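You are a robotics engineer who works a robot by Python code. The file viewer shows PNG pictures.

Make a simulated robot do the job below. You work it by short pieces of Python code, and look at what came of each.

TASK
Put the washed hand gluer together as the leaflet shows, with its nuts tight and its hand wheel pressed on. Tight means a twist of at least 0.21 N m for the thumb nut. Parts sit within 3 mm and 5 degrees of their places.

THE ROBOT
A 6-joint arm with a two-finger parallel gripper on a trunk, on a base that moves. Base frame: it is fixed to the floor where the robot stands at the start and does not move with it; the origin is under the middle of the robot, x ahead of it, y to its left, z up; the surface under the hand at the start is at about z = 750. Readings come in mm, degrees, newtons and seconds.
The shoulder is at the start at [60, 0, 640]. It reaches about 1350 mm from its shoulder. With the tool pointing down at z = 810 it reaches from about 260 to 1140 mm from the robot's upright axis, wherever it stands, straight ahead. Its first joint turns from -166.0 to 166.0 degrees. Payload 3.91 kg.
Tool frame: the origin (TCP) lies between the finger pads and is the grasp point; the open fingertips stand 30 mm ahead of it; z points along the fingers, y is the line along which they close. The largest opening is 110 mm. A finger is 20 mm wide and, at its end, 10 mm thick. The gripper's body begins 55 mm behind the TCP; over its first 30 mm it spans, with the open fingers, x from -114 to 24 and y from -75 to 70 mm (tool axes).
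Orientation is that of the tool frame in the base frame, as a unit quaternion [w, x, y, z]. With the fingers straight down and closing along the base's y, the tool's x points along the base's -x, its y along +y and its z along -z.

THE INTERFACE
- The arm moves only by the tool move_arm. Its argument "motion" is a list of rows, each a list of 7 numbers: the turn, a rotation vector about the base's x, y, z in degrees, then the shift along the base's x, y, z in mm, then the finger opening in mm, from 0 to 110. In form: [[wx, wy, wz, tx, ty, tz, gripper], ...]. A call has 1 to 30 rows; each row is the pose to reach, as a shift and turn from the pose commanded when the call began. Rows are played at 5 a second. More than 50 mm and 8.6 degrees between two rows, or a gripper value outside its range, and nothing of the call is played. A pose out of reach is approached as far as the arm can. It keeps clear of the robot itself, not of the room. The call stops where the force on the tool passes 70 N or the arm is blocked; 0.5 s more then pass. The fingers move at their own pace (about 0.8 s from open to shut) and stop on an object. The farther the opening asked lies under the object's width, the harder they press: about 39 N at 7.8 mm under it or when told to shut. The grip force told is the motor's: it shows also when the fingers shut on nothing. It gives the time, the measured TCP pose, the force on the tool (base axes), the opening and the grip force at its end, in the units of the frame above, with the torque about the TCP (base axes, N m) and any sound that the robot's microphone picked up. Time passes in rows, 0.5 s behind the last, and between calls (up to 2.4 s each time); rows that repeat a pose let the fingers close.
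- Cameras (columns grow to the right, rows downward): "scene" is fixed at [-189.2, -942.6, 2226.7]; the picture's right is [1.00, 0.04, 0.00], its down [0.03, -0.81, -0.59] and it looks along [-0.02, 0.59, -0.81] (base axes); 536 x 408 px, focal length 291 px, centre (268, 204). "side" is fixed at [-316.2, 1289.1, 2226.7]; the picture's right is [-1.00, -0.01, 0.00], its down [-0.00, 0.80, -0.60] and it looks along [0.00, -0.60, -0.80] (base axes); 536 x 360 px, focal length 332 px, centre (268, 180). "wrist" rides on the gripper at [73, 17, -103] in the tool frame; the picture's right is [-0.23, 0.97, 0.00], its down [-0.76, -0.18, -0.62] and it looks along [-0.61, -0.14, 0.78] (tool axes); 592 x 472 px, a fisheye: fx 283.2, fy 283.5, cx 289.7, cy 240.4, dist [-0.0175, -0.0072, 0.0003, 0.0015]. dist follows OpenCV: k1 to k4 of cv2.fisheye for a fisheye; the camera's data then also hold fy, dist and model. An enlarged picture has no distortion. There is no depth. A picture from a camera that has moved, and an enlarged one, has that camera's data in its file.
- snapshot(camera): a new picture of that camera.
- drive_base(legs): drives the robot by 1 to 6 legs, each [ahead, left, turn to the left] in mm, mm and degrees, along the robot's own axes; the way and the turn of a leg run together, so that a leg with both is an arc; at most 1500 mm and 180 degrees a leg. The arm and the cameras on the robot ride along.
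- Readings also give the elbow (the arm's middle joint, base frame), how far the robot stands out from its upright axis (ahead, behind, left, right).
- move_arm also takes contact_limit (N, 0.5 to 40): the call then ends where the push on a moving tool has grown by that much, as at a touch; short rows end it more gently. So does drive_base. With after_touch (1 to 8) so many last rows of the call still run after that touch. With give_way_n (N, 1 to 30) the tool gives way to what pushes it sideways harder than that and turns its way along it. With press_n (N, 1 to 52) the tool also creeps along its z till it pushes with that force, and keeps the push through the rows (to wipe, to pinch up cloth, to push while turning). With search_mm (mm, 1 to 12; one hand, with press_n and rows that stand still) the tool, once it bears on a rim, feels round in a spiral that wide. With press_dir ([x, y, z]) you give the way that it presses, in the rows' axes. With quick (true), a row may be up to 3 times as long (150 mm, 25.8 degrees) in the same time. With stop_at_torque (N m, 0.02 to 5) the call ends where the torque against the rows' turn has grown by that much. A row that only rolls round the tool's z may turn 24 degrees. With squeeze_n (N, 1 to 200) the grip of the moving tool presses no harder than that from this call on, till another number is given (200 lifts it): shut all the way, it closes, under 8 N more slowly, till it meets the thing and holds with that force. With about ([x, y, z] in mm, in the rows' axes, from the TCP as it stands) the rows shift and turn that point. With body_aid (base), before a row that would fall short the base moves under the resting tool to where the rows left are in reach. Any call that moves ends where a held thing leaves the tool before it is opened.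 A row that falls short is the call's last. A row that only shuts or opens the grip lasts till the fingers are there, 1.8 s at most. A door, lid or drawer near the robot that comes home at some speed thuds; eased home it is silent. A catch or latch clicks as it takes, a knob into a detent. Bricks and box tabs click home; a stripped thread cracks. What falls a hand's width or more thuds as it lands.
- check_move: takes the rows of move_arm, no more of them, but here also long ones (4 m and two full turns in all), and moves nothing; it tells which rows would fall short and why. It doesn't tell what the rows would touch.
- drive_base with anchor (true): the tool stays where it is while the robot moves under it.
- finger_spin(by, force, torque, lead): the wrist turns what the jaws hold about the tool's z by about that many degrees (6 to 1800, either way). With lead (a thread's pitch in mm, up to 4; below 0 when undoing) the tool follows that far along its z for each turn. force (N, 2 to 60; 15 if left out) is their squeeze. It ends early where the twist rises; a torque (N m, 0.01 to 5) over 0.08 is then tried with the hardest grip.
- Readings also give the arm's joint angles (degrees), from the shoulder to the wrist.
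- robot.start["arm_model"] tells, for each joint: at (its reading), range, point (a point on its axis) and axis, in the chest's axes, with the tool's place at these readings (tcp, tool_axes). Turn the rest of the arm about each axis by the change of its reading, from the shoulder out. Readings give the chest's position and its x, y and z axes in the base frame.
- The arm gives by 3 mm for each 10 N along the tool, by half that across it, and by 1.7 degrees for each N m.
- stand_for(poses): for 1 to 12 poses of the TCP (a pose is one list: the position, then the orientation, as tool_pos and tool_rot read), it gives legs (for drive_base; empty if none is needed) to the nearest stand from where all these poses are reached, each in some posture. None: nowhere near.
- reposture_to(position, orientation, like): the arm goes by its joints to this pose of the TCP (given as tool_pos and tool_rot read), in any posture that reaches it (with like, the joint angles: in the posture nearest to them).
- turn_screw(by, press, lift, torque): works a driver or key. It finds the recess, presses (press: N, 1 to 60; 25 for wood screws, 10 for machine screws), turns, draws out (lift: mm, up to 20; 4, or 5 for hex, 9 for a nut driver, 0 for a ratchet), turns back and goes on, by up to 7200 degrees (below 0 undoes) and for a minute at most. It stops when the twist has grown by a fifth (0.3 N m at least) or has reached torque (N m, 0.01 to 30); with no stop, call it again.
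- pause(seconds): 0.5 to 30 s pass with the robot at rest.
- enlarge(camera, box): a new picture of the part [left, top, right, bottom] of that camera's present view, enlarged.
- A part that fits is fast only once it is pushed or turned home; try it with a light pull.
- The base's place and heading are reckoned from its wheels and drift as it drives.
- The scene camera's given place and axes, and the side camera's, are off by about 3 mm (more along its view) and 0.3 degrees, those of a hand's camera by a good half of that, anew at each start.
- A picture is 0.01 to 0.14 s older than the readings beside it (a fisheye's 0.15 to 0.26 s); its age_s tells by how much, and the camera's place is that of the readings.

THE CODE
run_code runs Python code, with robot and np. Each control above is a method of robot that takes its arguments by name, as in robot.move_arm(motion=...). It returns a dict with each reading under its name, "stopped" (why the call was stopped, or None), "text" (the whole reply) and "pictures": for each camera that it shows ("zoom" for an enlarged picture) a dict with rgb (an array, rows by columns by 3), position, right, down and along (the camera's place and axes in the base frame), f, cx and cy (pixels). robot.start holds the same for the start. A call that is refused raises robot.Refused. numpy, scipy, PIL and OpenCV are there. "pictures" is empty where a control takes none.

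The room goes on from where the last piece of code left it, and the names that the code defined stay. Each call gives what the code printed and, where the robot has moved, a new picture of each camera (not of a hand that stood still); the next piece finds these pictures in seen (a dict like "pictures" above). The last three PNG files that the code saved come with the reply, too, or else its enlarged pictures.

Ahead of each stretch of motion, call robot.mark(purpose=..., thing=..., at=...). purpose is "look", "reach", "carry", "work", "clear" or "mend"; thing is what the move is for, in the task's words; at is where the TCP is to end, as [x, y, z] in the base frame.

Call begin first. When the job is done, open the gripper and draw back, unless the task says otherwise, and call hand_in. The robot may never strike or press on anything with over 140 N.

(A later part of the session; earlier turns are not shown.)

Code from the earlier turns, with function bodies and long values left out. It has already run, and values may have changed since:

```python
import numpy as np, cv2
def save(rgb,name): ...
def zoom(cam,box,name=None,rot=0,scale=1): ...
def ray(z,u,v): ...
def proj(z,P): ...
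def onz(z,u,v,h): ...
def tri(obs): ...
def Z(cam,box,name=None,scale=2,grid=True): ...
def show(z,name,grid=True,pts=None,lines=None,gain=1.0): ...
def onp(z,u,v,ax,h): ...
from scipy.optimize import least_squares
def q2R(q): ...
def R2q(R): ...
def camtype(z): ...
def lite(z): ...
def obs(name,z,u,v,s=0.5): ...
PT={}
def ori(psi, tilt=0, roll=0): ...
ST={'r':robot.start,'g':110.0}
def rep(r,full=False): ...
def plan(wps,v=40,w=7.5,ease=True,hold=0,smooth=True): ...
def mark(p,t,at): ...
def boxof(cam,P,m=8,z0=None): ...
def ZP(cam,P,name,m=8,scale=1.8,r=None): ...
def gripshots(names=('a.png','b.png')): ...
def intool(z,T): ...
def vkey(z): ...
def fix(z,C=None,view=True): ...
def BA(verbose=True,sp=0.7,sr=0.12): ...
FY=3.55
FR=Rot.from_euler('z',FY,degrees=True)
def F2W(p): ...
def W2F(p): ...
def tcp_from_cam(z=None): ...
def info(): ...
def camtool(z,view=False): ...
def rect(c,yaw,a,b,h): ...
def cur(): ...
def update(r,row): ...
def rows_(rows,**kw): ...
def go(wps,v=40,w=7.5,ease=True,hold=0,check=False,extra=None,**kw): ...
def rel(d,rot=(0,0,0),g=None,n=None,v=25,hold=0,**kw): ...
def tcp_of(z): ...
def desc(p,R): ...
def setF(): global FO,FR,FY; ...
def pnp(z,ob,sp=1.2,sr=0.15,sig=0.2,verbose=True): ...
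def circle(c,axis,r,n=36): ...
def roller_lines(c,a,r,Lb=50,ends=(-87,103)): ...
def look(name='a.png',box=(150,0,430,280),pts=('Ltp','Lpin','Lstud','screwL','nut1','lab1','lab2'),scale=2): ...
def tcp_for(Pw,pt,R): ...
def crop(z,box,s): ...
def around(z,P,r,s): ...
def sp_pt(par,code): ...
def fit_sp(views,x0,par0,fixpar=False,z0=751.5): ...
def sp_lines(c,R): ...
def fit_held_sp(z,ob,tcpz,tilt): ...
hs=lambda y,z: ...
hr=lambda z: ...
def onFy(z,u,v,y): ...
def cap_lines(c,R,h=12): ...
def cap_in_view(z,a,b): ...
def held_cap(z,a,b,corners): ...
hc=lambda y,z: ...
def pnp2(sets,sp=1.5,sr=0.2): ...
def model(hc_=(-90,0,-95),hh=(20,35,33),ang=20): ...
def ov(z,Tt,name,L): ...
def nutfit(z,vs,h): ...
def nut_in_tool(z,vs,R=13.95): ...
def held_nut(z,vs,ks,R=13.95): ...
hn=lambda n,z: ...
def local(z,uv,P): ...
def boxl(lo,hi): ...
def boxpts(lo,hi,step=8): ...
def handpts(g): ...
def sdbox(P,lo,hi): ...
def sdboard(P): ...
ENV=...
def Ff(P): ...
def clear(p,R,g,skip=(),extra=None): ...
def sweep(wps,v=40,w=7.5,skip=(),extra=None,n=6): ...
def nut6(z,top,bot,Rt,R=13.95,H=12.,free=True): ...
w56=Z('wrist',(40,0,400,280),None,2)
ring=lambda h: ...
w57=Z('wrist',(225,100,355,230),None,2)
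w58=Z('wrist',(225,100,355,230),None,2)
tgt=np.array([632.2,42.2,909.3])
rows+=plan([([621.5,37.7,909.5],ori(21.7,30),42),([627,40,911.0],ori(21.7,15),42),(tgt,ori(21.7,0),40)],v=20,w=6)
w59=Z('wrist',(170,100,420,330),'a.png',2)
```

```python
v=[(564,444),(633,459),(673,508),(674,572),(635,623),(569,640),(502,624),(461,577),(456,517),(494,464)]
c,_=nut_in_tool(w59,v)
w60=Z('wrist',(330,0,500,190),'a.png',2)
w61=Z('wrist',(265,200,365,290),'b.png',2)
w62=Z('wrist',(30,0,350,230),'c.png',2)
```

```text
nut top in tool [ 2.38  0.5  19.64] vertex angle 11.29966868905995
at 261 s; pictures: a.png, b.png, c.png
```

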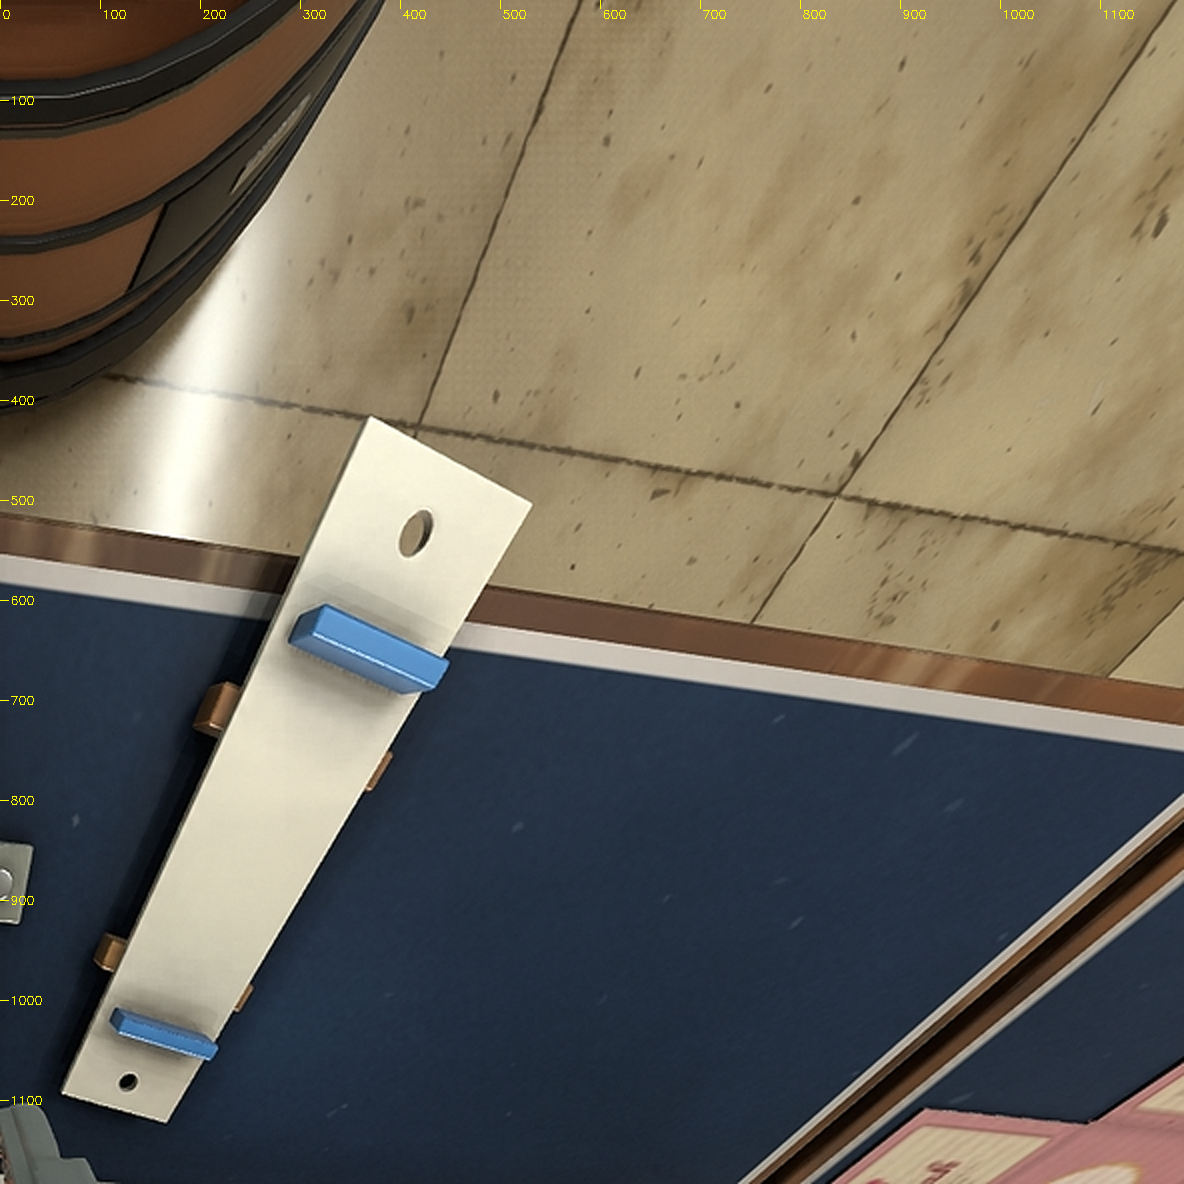

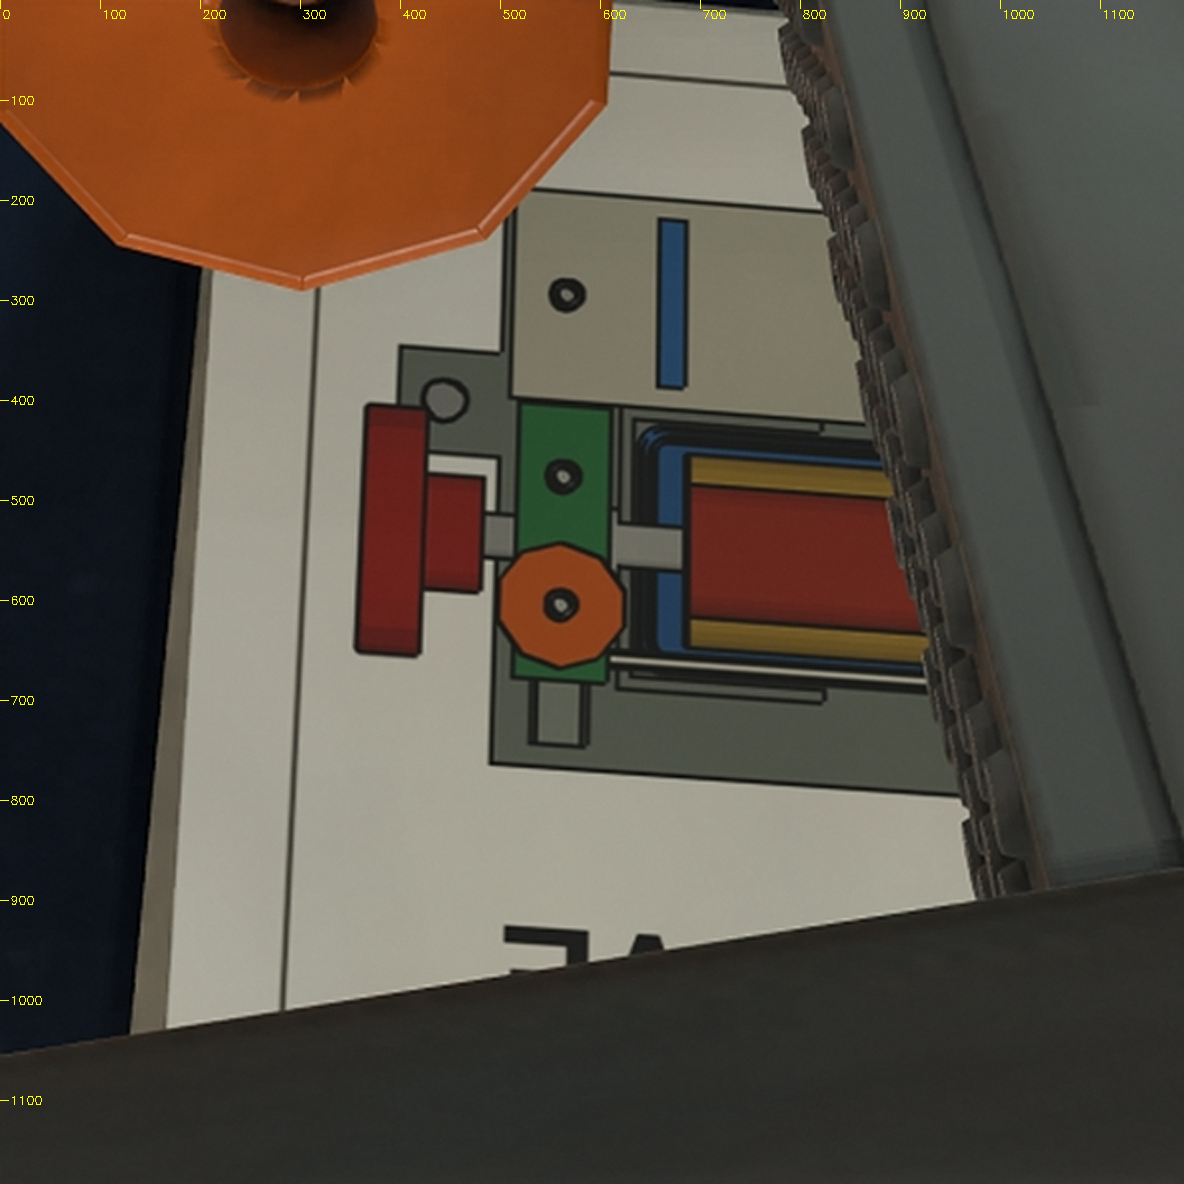

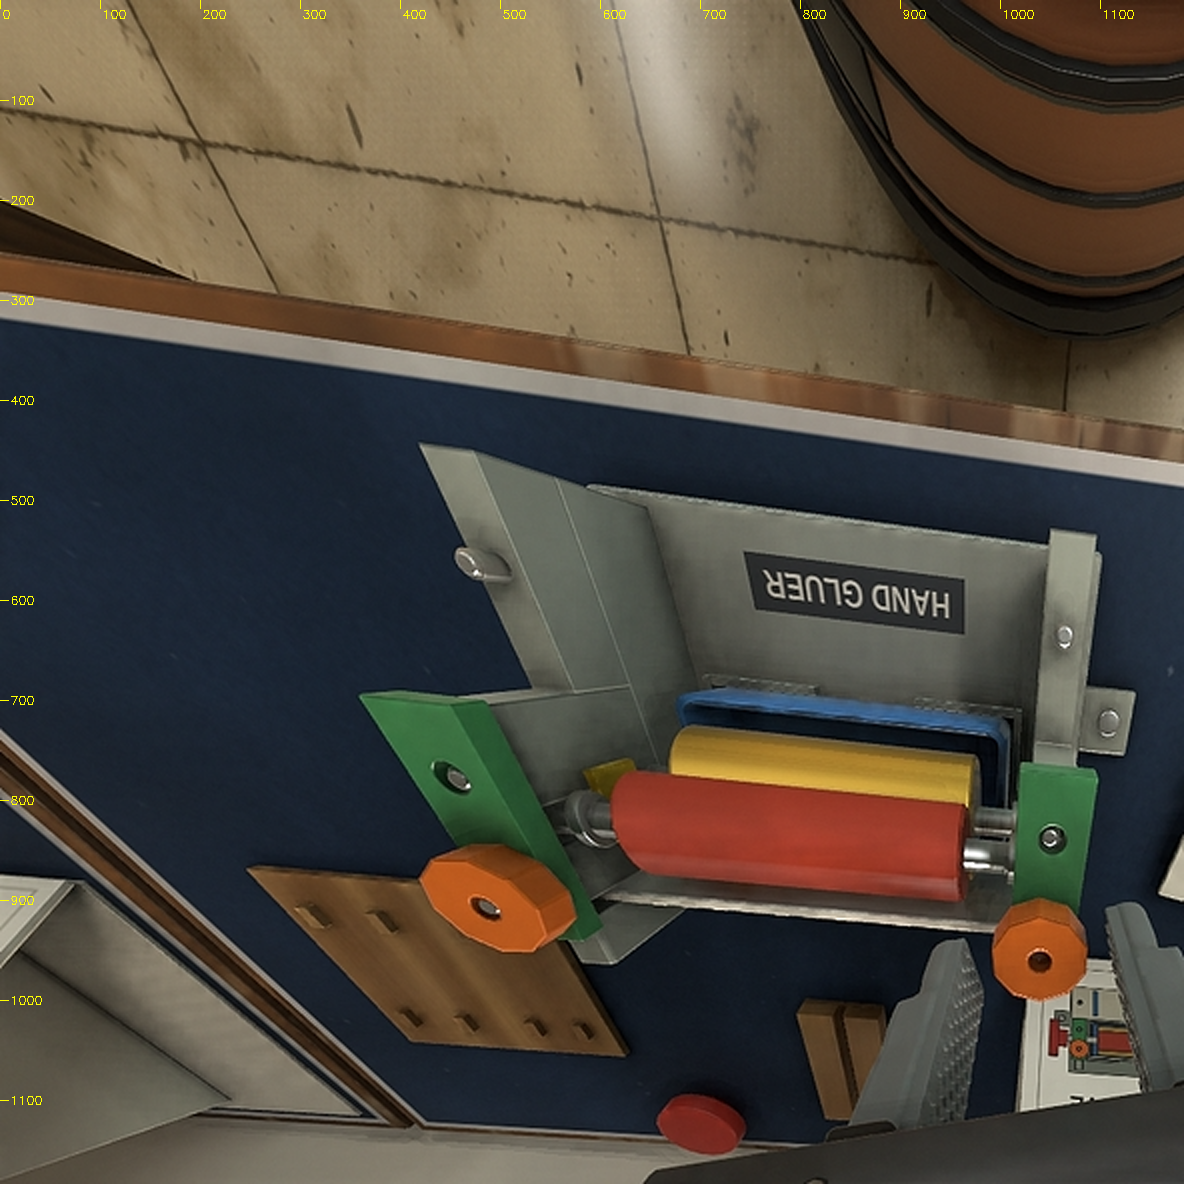

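```python
mark('work','left thumb nut',[632.3,42.4,905.5])
r=rel([-1.2,0.4,0],rot=(0.2,0.3,0),g=33,n=2)
w63=Z('wrist',(170,100,420,330),'a.png',2)
```

```text
stop: None | t 262.4 pos [632.5  43.9 909. ] z [-0. -0. -1.] psi 21.9 F [0.3, -0.3, 0.2] T [-0.04, -0.02, 0.02] gap 32.7 gf 0.0 J [ -4.  -1.   0. 108.  -0.  73. -18.]
    ["joints allow a turn about the tool's z of: [190.0, -150.0]"]
   meas-est [ 0.4  0.5 -0.3] [-0.09  0.17  0.07]
   est [632.2  43.  909.4] F [ 14.3  76.7 909.4]
at 262 s; pictures: scene, wrist, side, a.png
```

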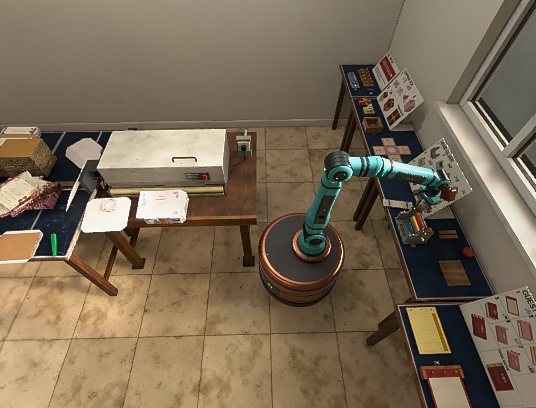

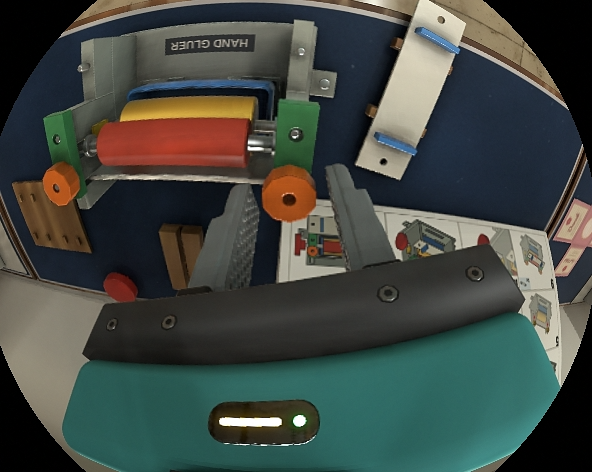

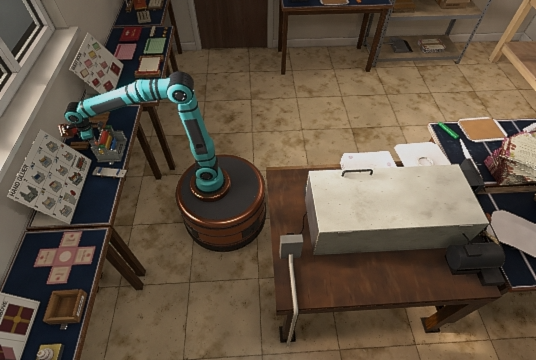

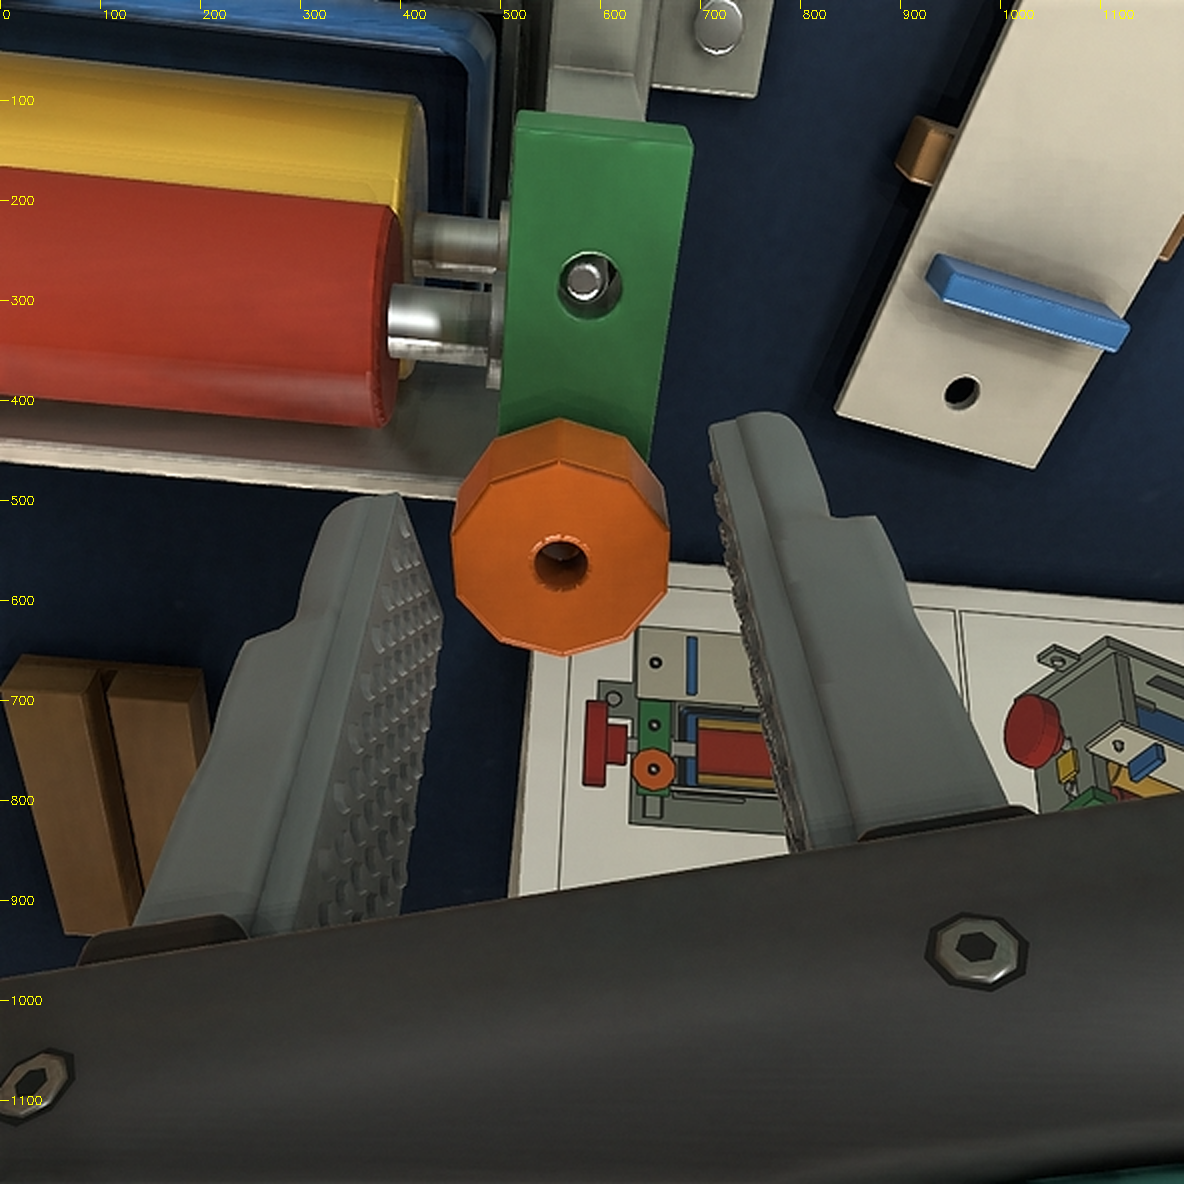

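```python
r=robot.finger_spin(by=1800,force=15,torque=0.28,lead=1.0); print(r['text'])
update(r,None); ST['g']=r['finger_gap']
w64=Z('wrist',(170,100,420,330),'b.png',2)
zs=ZP('scene',[PT['Lstud'],PT['Rstud']],'a.png',m=8,scale=2)
```

```text
clock: 323.5
tool_pos: [632.4, 43.2, 906.5]
tool_rot: [0.007, 0.96, 0.28, 0.0]
ft_force: [0.8, 0.7, 0.4]
mean force: [0.31, -0.2, -0.12]
ft_torque: [0.0, 0.02, 0.0]
finger_gap: 42.2
gripper_force: 0.1
joint angles: [-4.6, -1.1, 0.0, 108.7, -0.9, 72.2, 152.4]
elbow: [91.0, 3.4, 1232.7]
robot x, y, heading: [2.2, 0.5, 0.0]
stands out: [728.0, 305.0, 305.0, 305.0]
chest position: [61.6, -0.7, 639.1]
chest axes: [[1.0, 0.0, -0.0029], [0.0, 1.0, -0.0002], [0.0029, 0.0002, 1.0]]
fingers rolled: 1070.0
strokes: 7
at 324 s; pictures: scene, wrist, side, b.png, a.png
```

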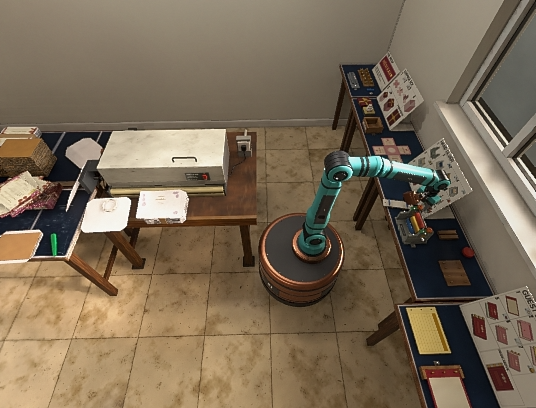

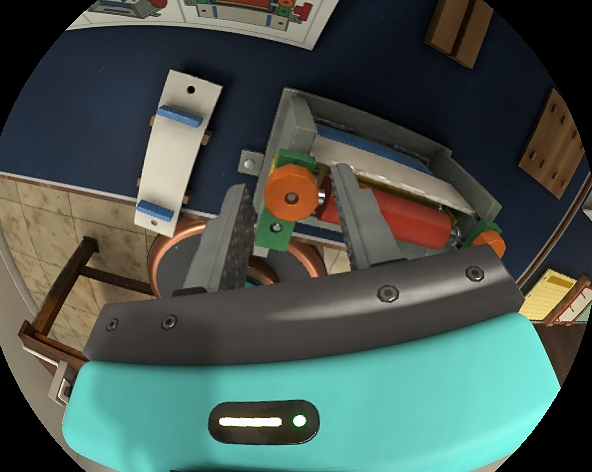

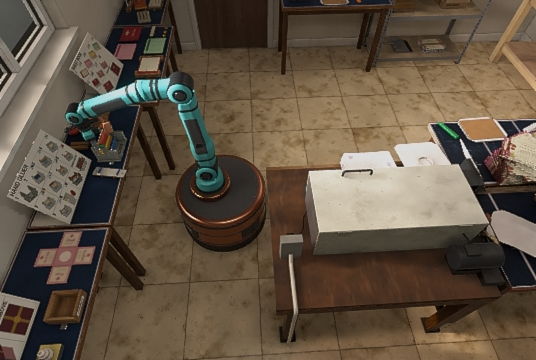

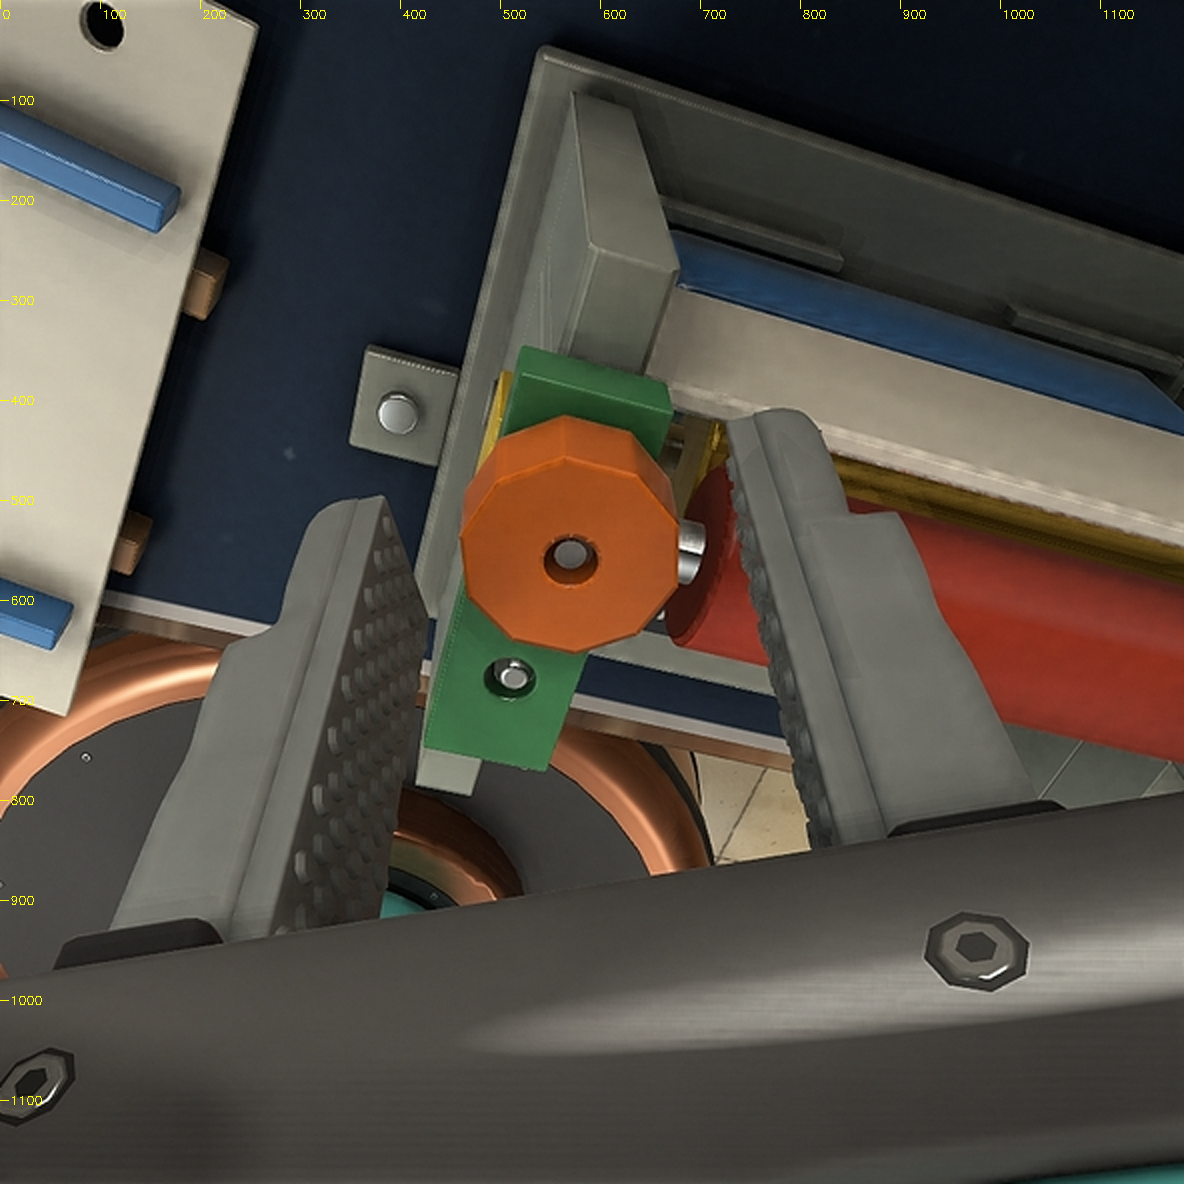

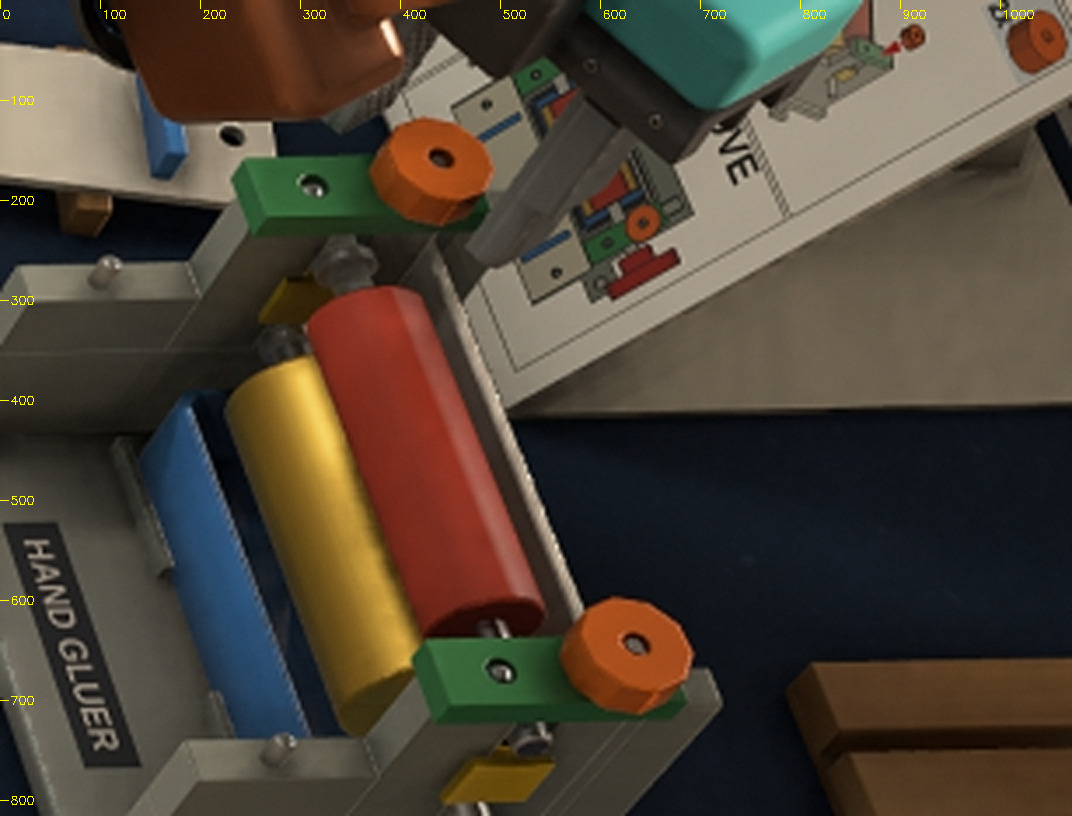

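```python
r=robot.finger_spin(by=720,force=15,torque=0.28,lead=1.0); print(r['text'])
update(r,None); ST['g']=r['finger_gap']
w65=Z('wrist',(170,100,420,330),'b.png',2)
zs=ZP('scene',[PT['Lstud'],PT['Rstud']],'a.png',m=8,scale=2)
```

```text
clock: 375.4
tool_pos: [632.6, 42.7, 904.6]
tool_rot: [0.004, -0.37, 0.929, -0.006]
ft_force: [-0.5, 0.4, -0.2]
mean force: [0.13, -0.27, -0.07]
ft_torque: [0.0, 0.0, 0.02]
finger_gap: 42.2
gripper_force: 0.0
joint angles: [-4.5, -1.3, 0.0, 108.9, -0.5, 71.6, -38.6]
elbow: [90.1, 5.8, 1235.4]
robot x, y, heading: [2.2, 0.5, 0.0]
stands out: [771.0, 305.0, 305.0, 305.0]
chest position: [61.6, -0.7, 639.1]
chest axes: [[1.0, 0.0, -0.0029], [0.0, 1.0, -0.0002], [0.0029, 0.0002, 1.0]]
fingers rolled: 330.0
strokes: 5
stopped: the twist at the wrist rose to the torque asked for
at 375 s; pictures: scene, wrist, side, b.png, a.png
```

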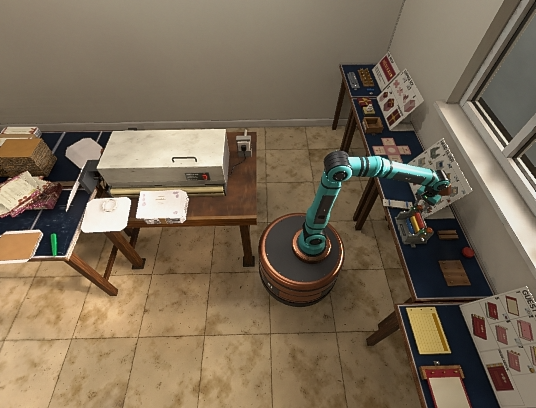

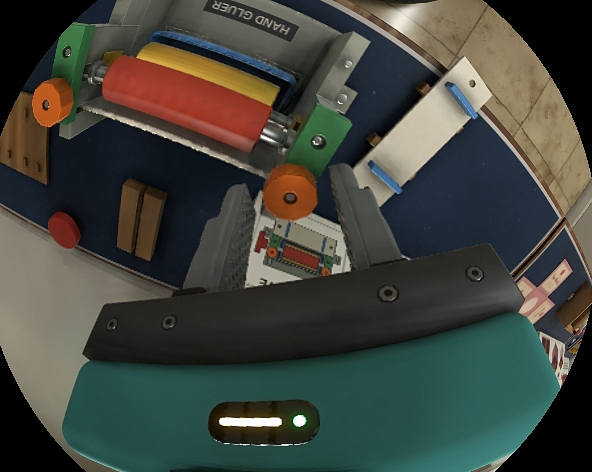

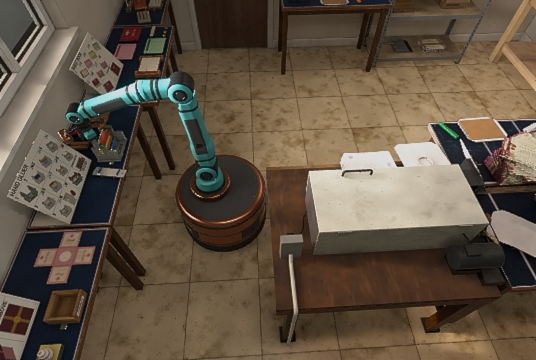

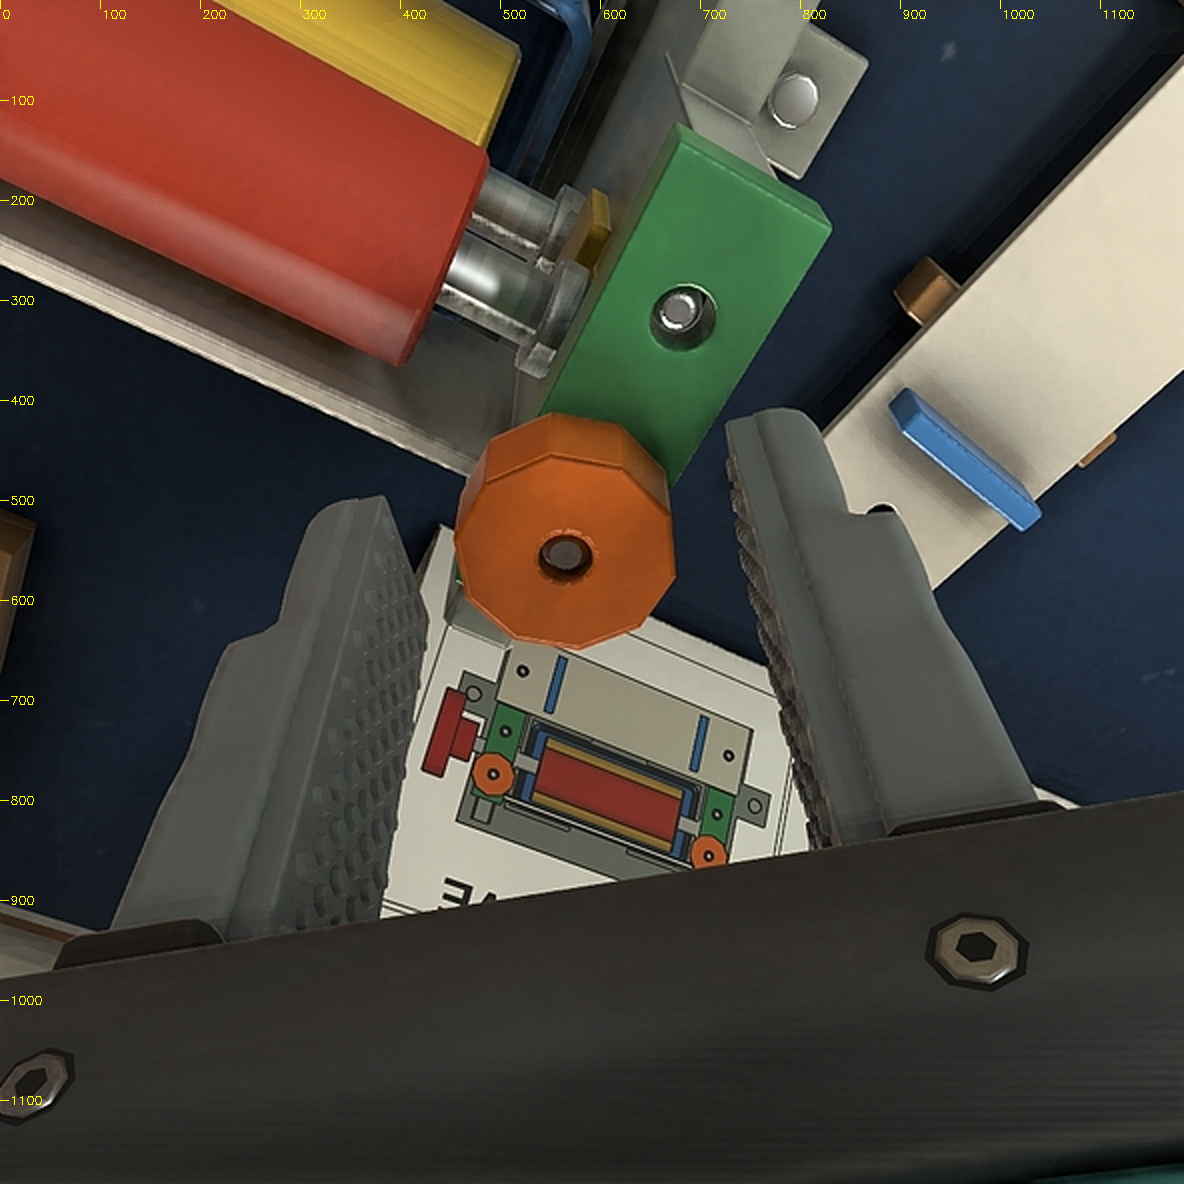

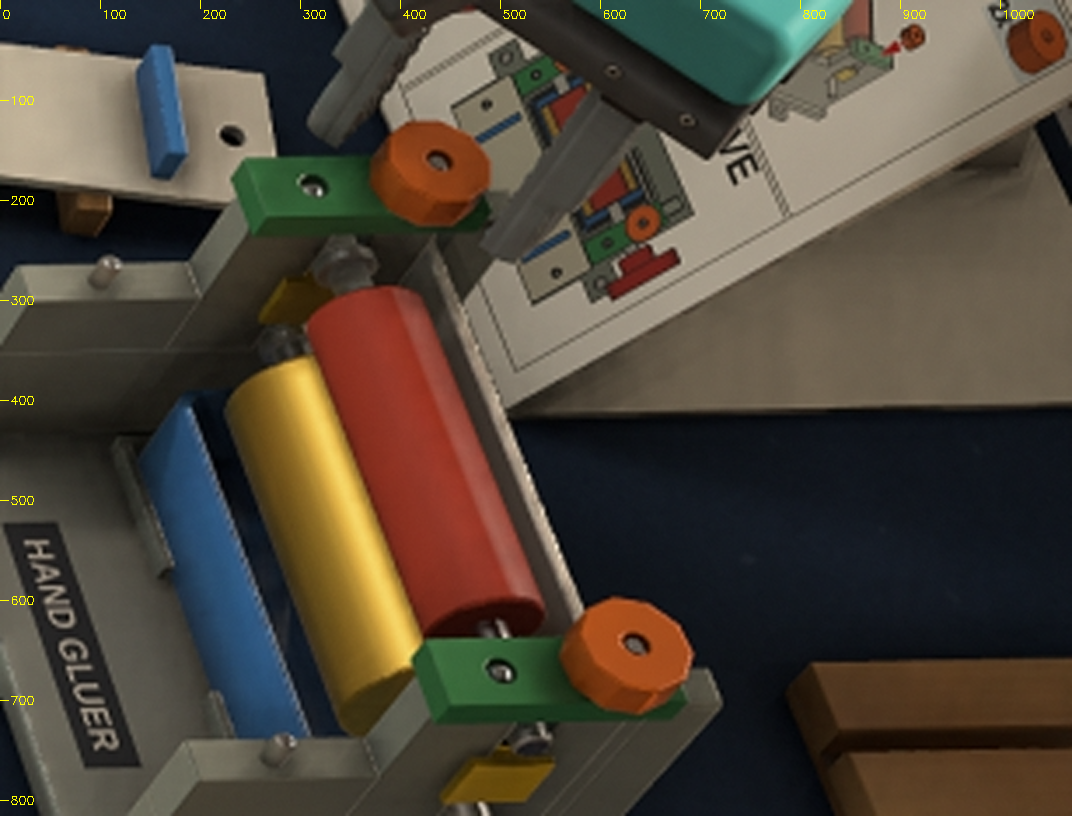

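```python
pp,RR=pnp2([(w62,{'Rtp':(465,559),'Ltp':(1064,636),'Lpin':(1051,838),'Rpin':(456,777),'Rstud':(487,907),'screwL':(1108,723),'lab4':(744,551),'lab3':(756,609),'lab2':(964,634),'lab1':(965,578)},0.4)],sp=2,sr=0.25)
W=fix(w60)
h=769.5
hR=onz(W,415,533,h); hL=onz(W,128,1081,h); print(hR,hL,np.linalg.norm(hR-hL))
ax=(hL-hR)/np.linalg.norm(hL-hR); nx=np.array([-ax[1],ax[0],0]); c=(hL+hR)/2
for uv in ((370,416),(532,504),(62,1092),(167,1122)):
    q=onz(W,*uv,h)-c; print('corner',round(q@ax,1),round(q@nx,1))
for uv in ((325,604),(449,659),(434,686),(310,632),(125,1009),(217,1046),(212,1059),(119,1022)):
    q=onz(W,*uv,h+10)-c; print('guide',round(q@ax,1),round(q@nx,1))
w66=Z('wrist',(245,205,355,290),'a.png',2)
w67=Z('wrist',(340,40,510,220),'b.png',2)
s67=ZP('scene',[PT['ftL'],PT['ftR']],'c.png',m=8,scale=2)
```

```text
res/sig [0.8 0.8 1.6 0.3 1.4 1.1 0.9 0.8 0.8 0.9] corr [ 0.08 -1.9   1.57 -0.52  0.16  0.13] 
   W [635.1  43.2 908.1] F [ 17.2  76.6 908.1] zF(deg) [ 0.92 -0.2 ] psiF 18.44
[494.55 150.96 769.5 ] [644.59 133.63 769.5 ] 151.03019996470056
corner -87.3 -24.4
corner -87.2 24.8
corner 87.3 -24.4
corner 87.5 25.3
guide -56.2 -17.8
guide -56.7 21.4
guide -51.4 21.7
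guide -50.9 -18.2
guide 48.3 -19.1
guide 51.0 21.4
guide 55.9 22.4
guide 53.1 -19.0
at 375 s; pictures: a.png, b.png, c.png
```

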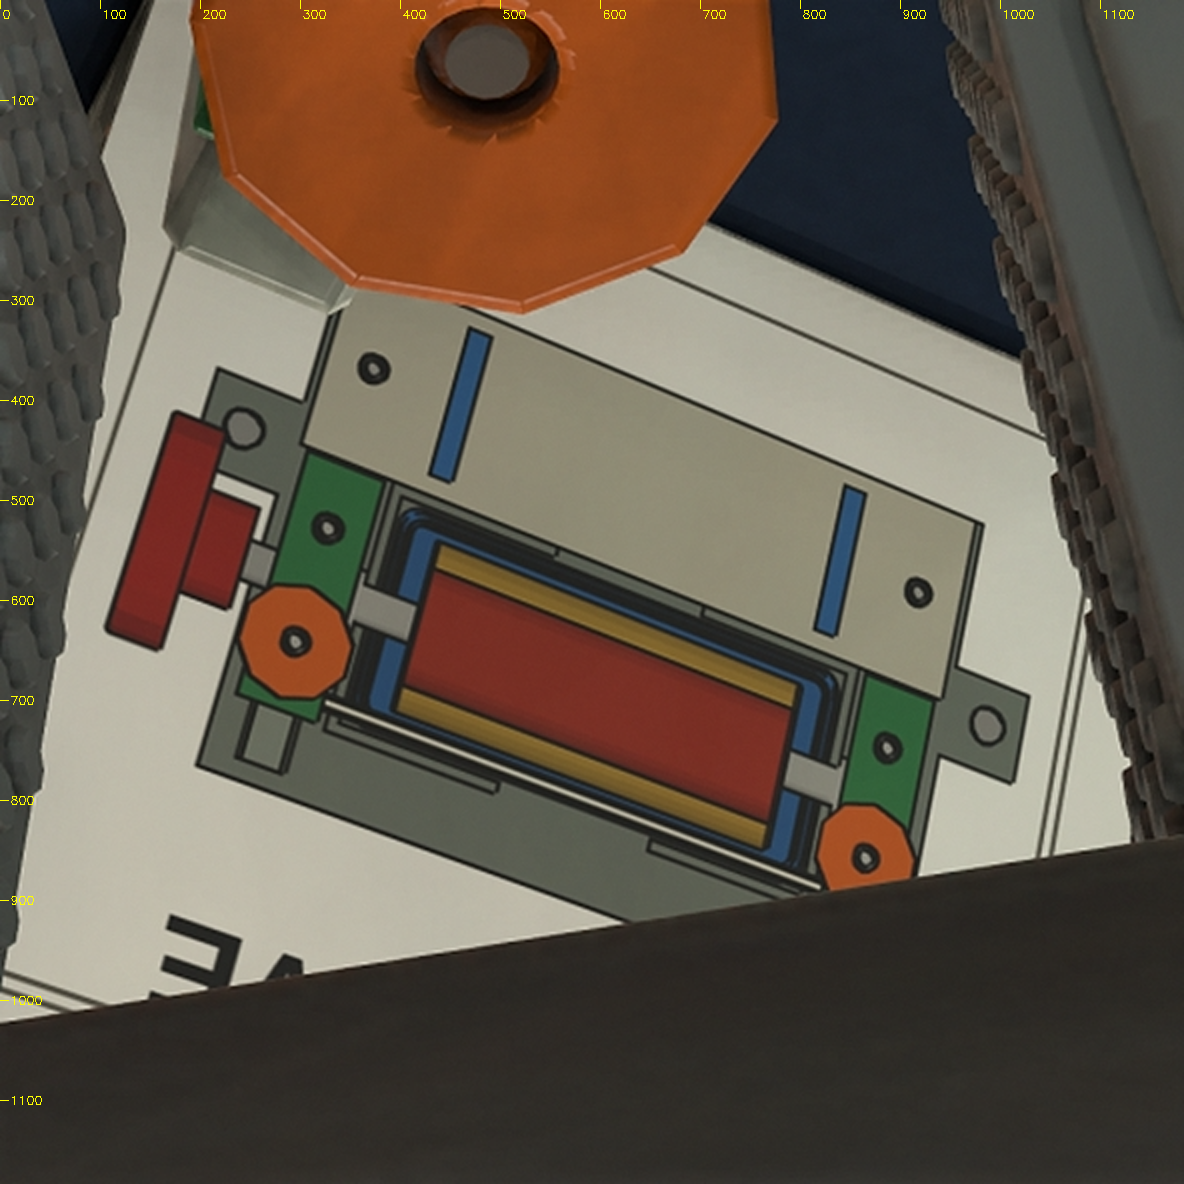

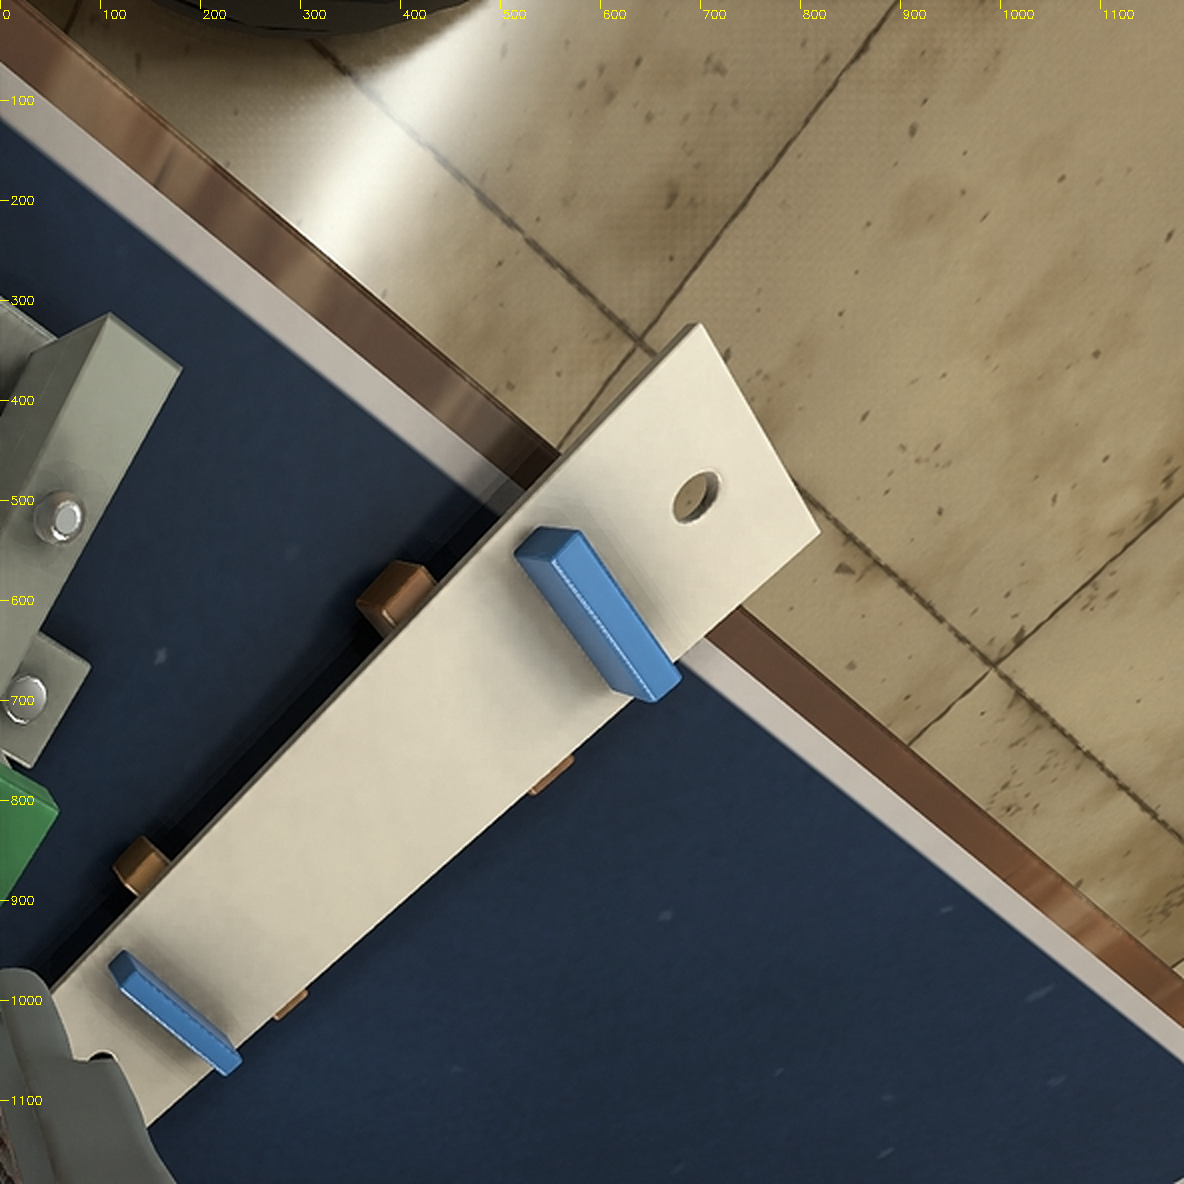

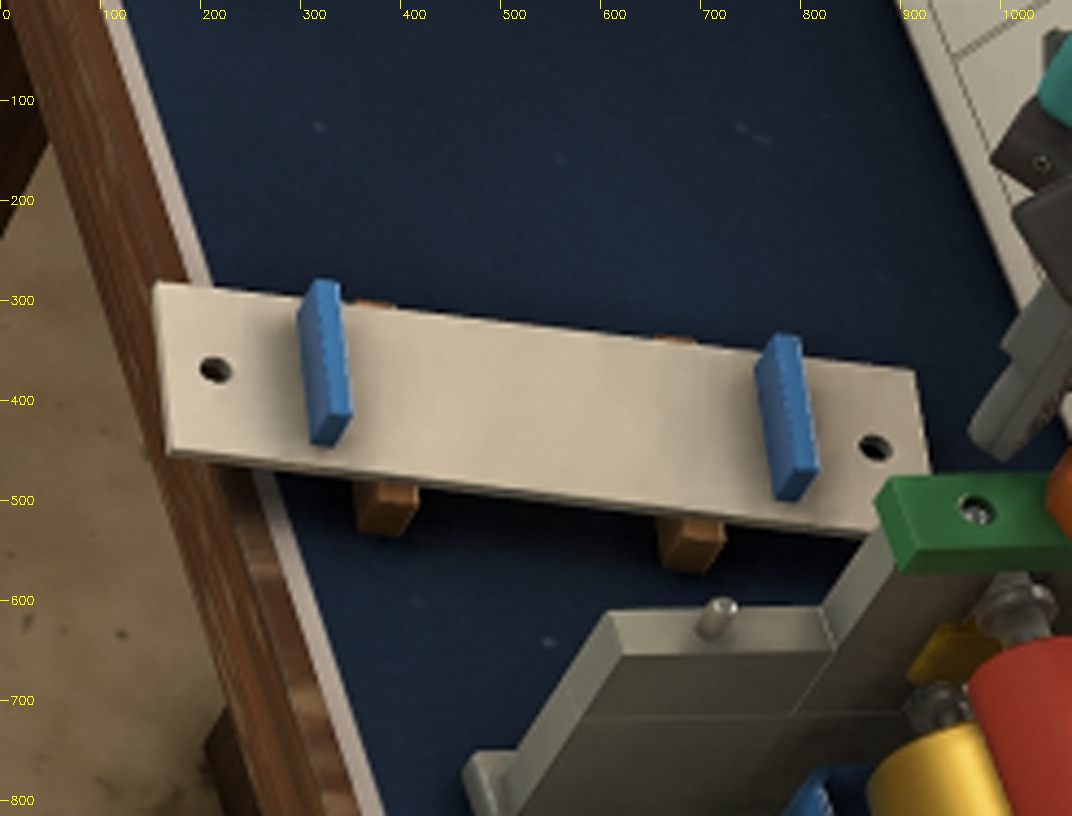

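```python
C=camtool(w65)
for uv in ((727,422),(765,411),(800,415),(828,450),(845,513),(895,513),(937,620),(965,662),(1030,805)):
    for x in (9.2,):
        o,d=ray(C,*uv); P=o+d*(x-o[0])/d[0]; print(uv,'y-gap/2 %.1f z %.1f'%(P[1]-21.1,P[2]))
for uv in ((384,496),(350,500),(312,520),(278,622),(228,645),(195,750),(170,795),(112,925)):
    o,d=ray(C,*uv); P=o+d*(9.2-o[0])/d[0]; print(uv,'y-gap/2 %.1f z %.1f'%(-P[1]-21.1,P[2]))
# roller silhouettes
def tang(z,uv):
    o,d=ray(fix(z),*uv); o=Ff(o)[0]; d=FR.inv().apply(d); o2=o[[0,2]]; d2=d[[0,2]]/np.linalg.norm(d[[0,2]]); n=np.array([-d2[1],d2[0]]); return n,n@o2
def fitc(obs,x0):
    L=[tang(z,uv) for z,uv in obs]
    r=least_squares(lambda x:[abs(n@x[:2]-c)-x[2] for n,c in L],x0); print(r.x.round(2),r.fun.round(2))
fitc([(w56,(400,641)),(w56,(810,631)),(w56,(460,768)),(w56,(820,745)),(w62,(650,773)),(w62,(950,804)),(w62,(660,871)),(w62,(950,900))],[0,847,16])
def rad(z,uv,c):
    n,k=tang(z,uv); return abs(n@np.array(c)-k)
print([round(rad(z,uv,(0,811)),1) for z,uv in ((w56,(360,459)),(w56,(780,477)),(w62,(700,727)),(w62,(960,754)))])
```

```text
(727, 422) y-gap/2 1.4 z 29.8
(765, 411) y-gap/2 6.3 z 30.6
(800, 415) y-gap/2 10.0 z 27.4
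(828, 450) y-gap/2 11.5 z 17.0
(845, 513) y-gap/2 10.5 z 2.4
(895, 513) y-gap/2 15.2 z 0.5
(937, 620) y-gap/2 14.4 z -18.9
(965, 662) y-gap/2 15.0 z -25.5
(1030, 805) y-gap/2 14.8 z -43.0
(384, 496) y-gap/2 1.0 z 29.8
(350, 500) y-gap/2 5.8 z 30.8
(312, 520) y-gap/2 10.4 z 27.3
(278, 622) y-gap/2 10.1 z 3.6
(228, 645) y-gap/2 15.4 z 0.8
(195, 750) y-gap/2 14.4 z -17.6
(170, 795) y-gap/2 15.2 z -24.0
(112, 925) y-gap/2 15.7 z -39.8
[  1.06 848.41  14.48] [-0.07  0.11 -0.16  0.2   0.05 -0.09 -0.45  0.42]
[np.float64(21.2), np.float64(20.9), np.float64(20.4), np.float64(20.7)]
at 375 s; pictures: none, as the robot has not moved
```

```python
ENV['nutL']=((0.6,62,873),(28.6,90,885.5)); ENV.pop('studL'); ENV['rollers']=((-14.5,-70,760),(28,70,863)); ENV['table']=((-200,-450,700),(310,520,750.5))
h=768.3
hR=onz(W,415,533,h); hL=onz(W,128,1081,h); print(hR,hL,np.linalg.norm(hR-hL)); cft=(hR+hL)/2; yaw=np.degrees(np.arctan2(*(hL-hR)[[1,0]])); print(cft,yaw)
for t in (0,10,15,20):
    Rf=ori(yaw,t); pf=tcp_for(cft-[0,0,1.5],[0,0,24.],Rf)
    print(t,pf.round(1),[(round(float(d),1),k,e) for d,k,e in clear(pf,Rf,64)[:5]])
    for ps in (FY-90,FY+90):
        Rp=ori(ps,t); pq=tcp_for(F2W([-57,0,831.5]),[0,0,24.],Rp)
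        print('   ',ps,[(round(float(d),1),k,e) for d,k,e in clear(pq,Rp,55)[:5]])
print(W2F(PT['Ltp']),W2F(PT['Rtp']))
```

```text
[494.21 151.56 768.3 ] [645.   134.15 768.3 ] 151.78680800227949
[569.6  142.85 768.3 ] -6.58729933567065
0 [569.6 142.9 790.8] [(1.9, 'housing', 'nutL'), (4.8, 'housing', 'wallL'), (10.3, 'finger', 'table'), (19.0, 'housing', 'rollers'), (36.8, 'body', 'wallL')]
    -86.45498693769635 [(-0.0, 'finger', 'rollers'), (45.5, 'body', 'nutL'), (45.5, 'body', 'nutR'), (47.5, 'body', 'rollers'), (48.4, 'body', 'wallR')]
    93.54501306230365 [(-0.0, 'finger', 'rollers'), (25.0, 'housing', 'nutL'), (37.5, 'housing', 'wallL'), (45.5, 'body', 'nutL'), (45.5, 'body', 'nutR')]
10 [565.5 143.3 790.4] [(1.9, 'housing', 'nutL'), (7.4, 'housing', 'wallL'), (8.7, 'finger', 'table'), (21.4, 'housing', 'rollers'), (40.8, 'body', 'wallL')]
    -86.45498693769635 [(-0.0, 'finger', 'rollers'), (31.6, 'body', 'nutL'), (42.1, 'body', 'rollers'), (44.3, 'finger', 'nutL'), (44.4, 'body', 'wallL')]
    93.54501306230365 [(-0.0, 'finger', 'rollers'), (31.6, 'body', 'nutR'), (36.6, 'housing', 'nutL'), (42.1, 'body', 'rollers'), (44.3, 'finger', 'nutR')]
15 [563.4 143.6 790. ] [(3.3, 'housing', 'nutL'), (7.9, 'finger', 'table'), (8.9, 'housing', 'wallL'), (23.1, 'housing', 'rollers'), (43.0, 'housing', 'stepL')]
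    -86.45498693769635 [(-0.0, 'finger', 'rollers'), (24.5, 'body', 'nutL'), (37.6, 'body', 'wallL'), (38.6, 'body', 'rollers'), (39.0, 'finger', 'nutL')]
    93.54501306230365 [(-0.0, 'finger', 'rollers'), (24.5, 'body', 'nutR'), (37.6, 'body', 'wallR'), (38.6, 'body', 'rollers'), (39.0, 'finger', 'nutR')]
20 [561.5 143.8 789.4] [(5.3, 'housing', 'nutL'), (7.2, 'finger', 'table'), (10.5, 'housing', 'wallL'), (25.7, 'housing', 'rollers'), (44.1, 'housing', 'stepL')]
    -86.45498693769635 [(-0.0, 'finger', 'rollers'), (17.4, 'body', 'nutL'), (30.7, 'body', 'wallL'), (33.5, 'finger', 'nutL'), (34.5, 'body', 'rollers')]
    93.54501306230365 [(-0.0, 'finger', 'rollers'), (17.4, 'body', 'nutR'), (30.7, 'body', 'wallR'), (33.5, 'finger', 'nutR'), (34.5, 'body', 'rollers')]
[-56.82  76.05 839.63] [-56.96 -75.85 839.03]
at 375 s; pictures: none, as the robot has not moved
```

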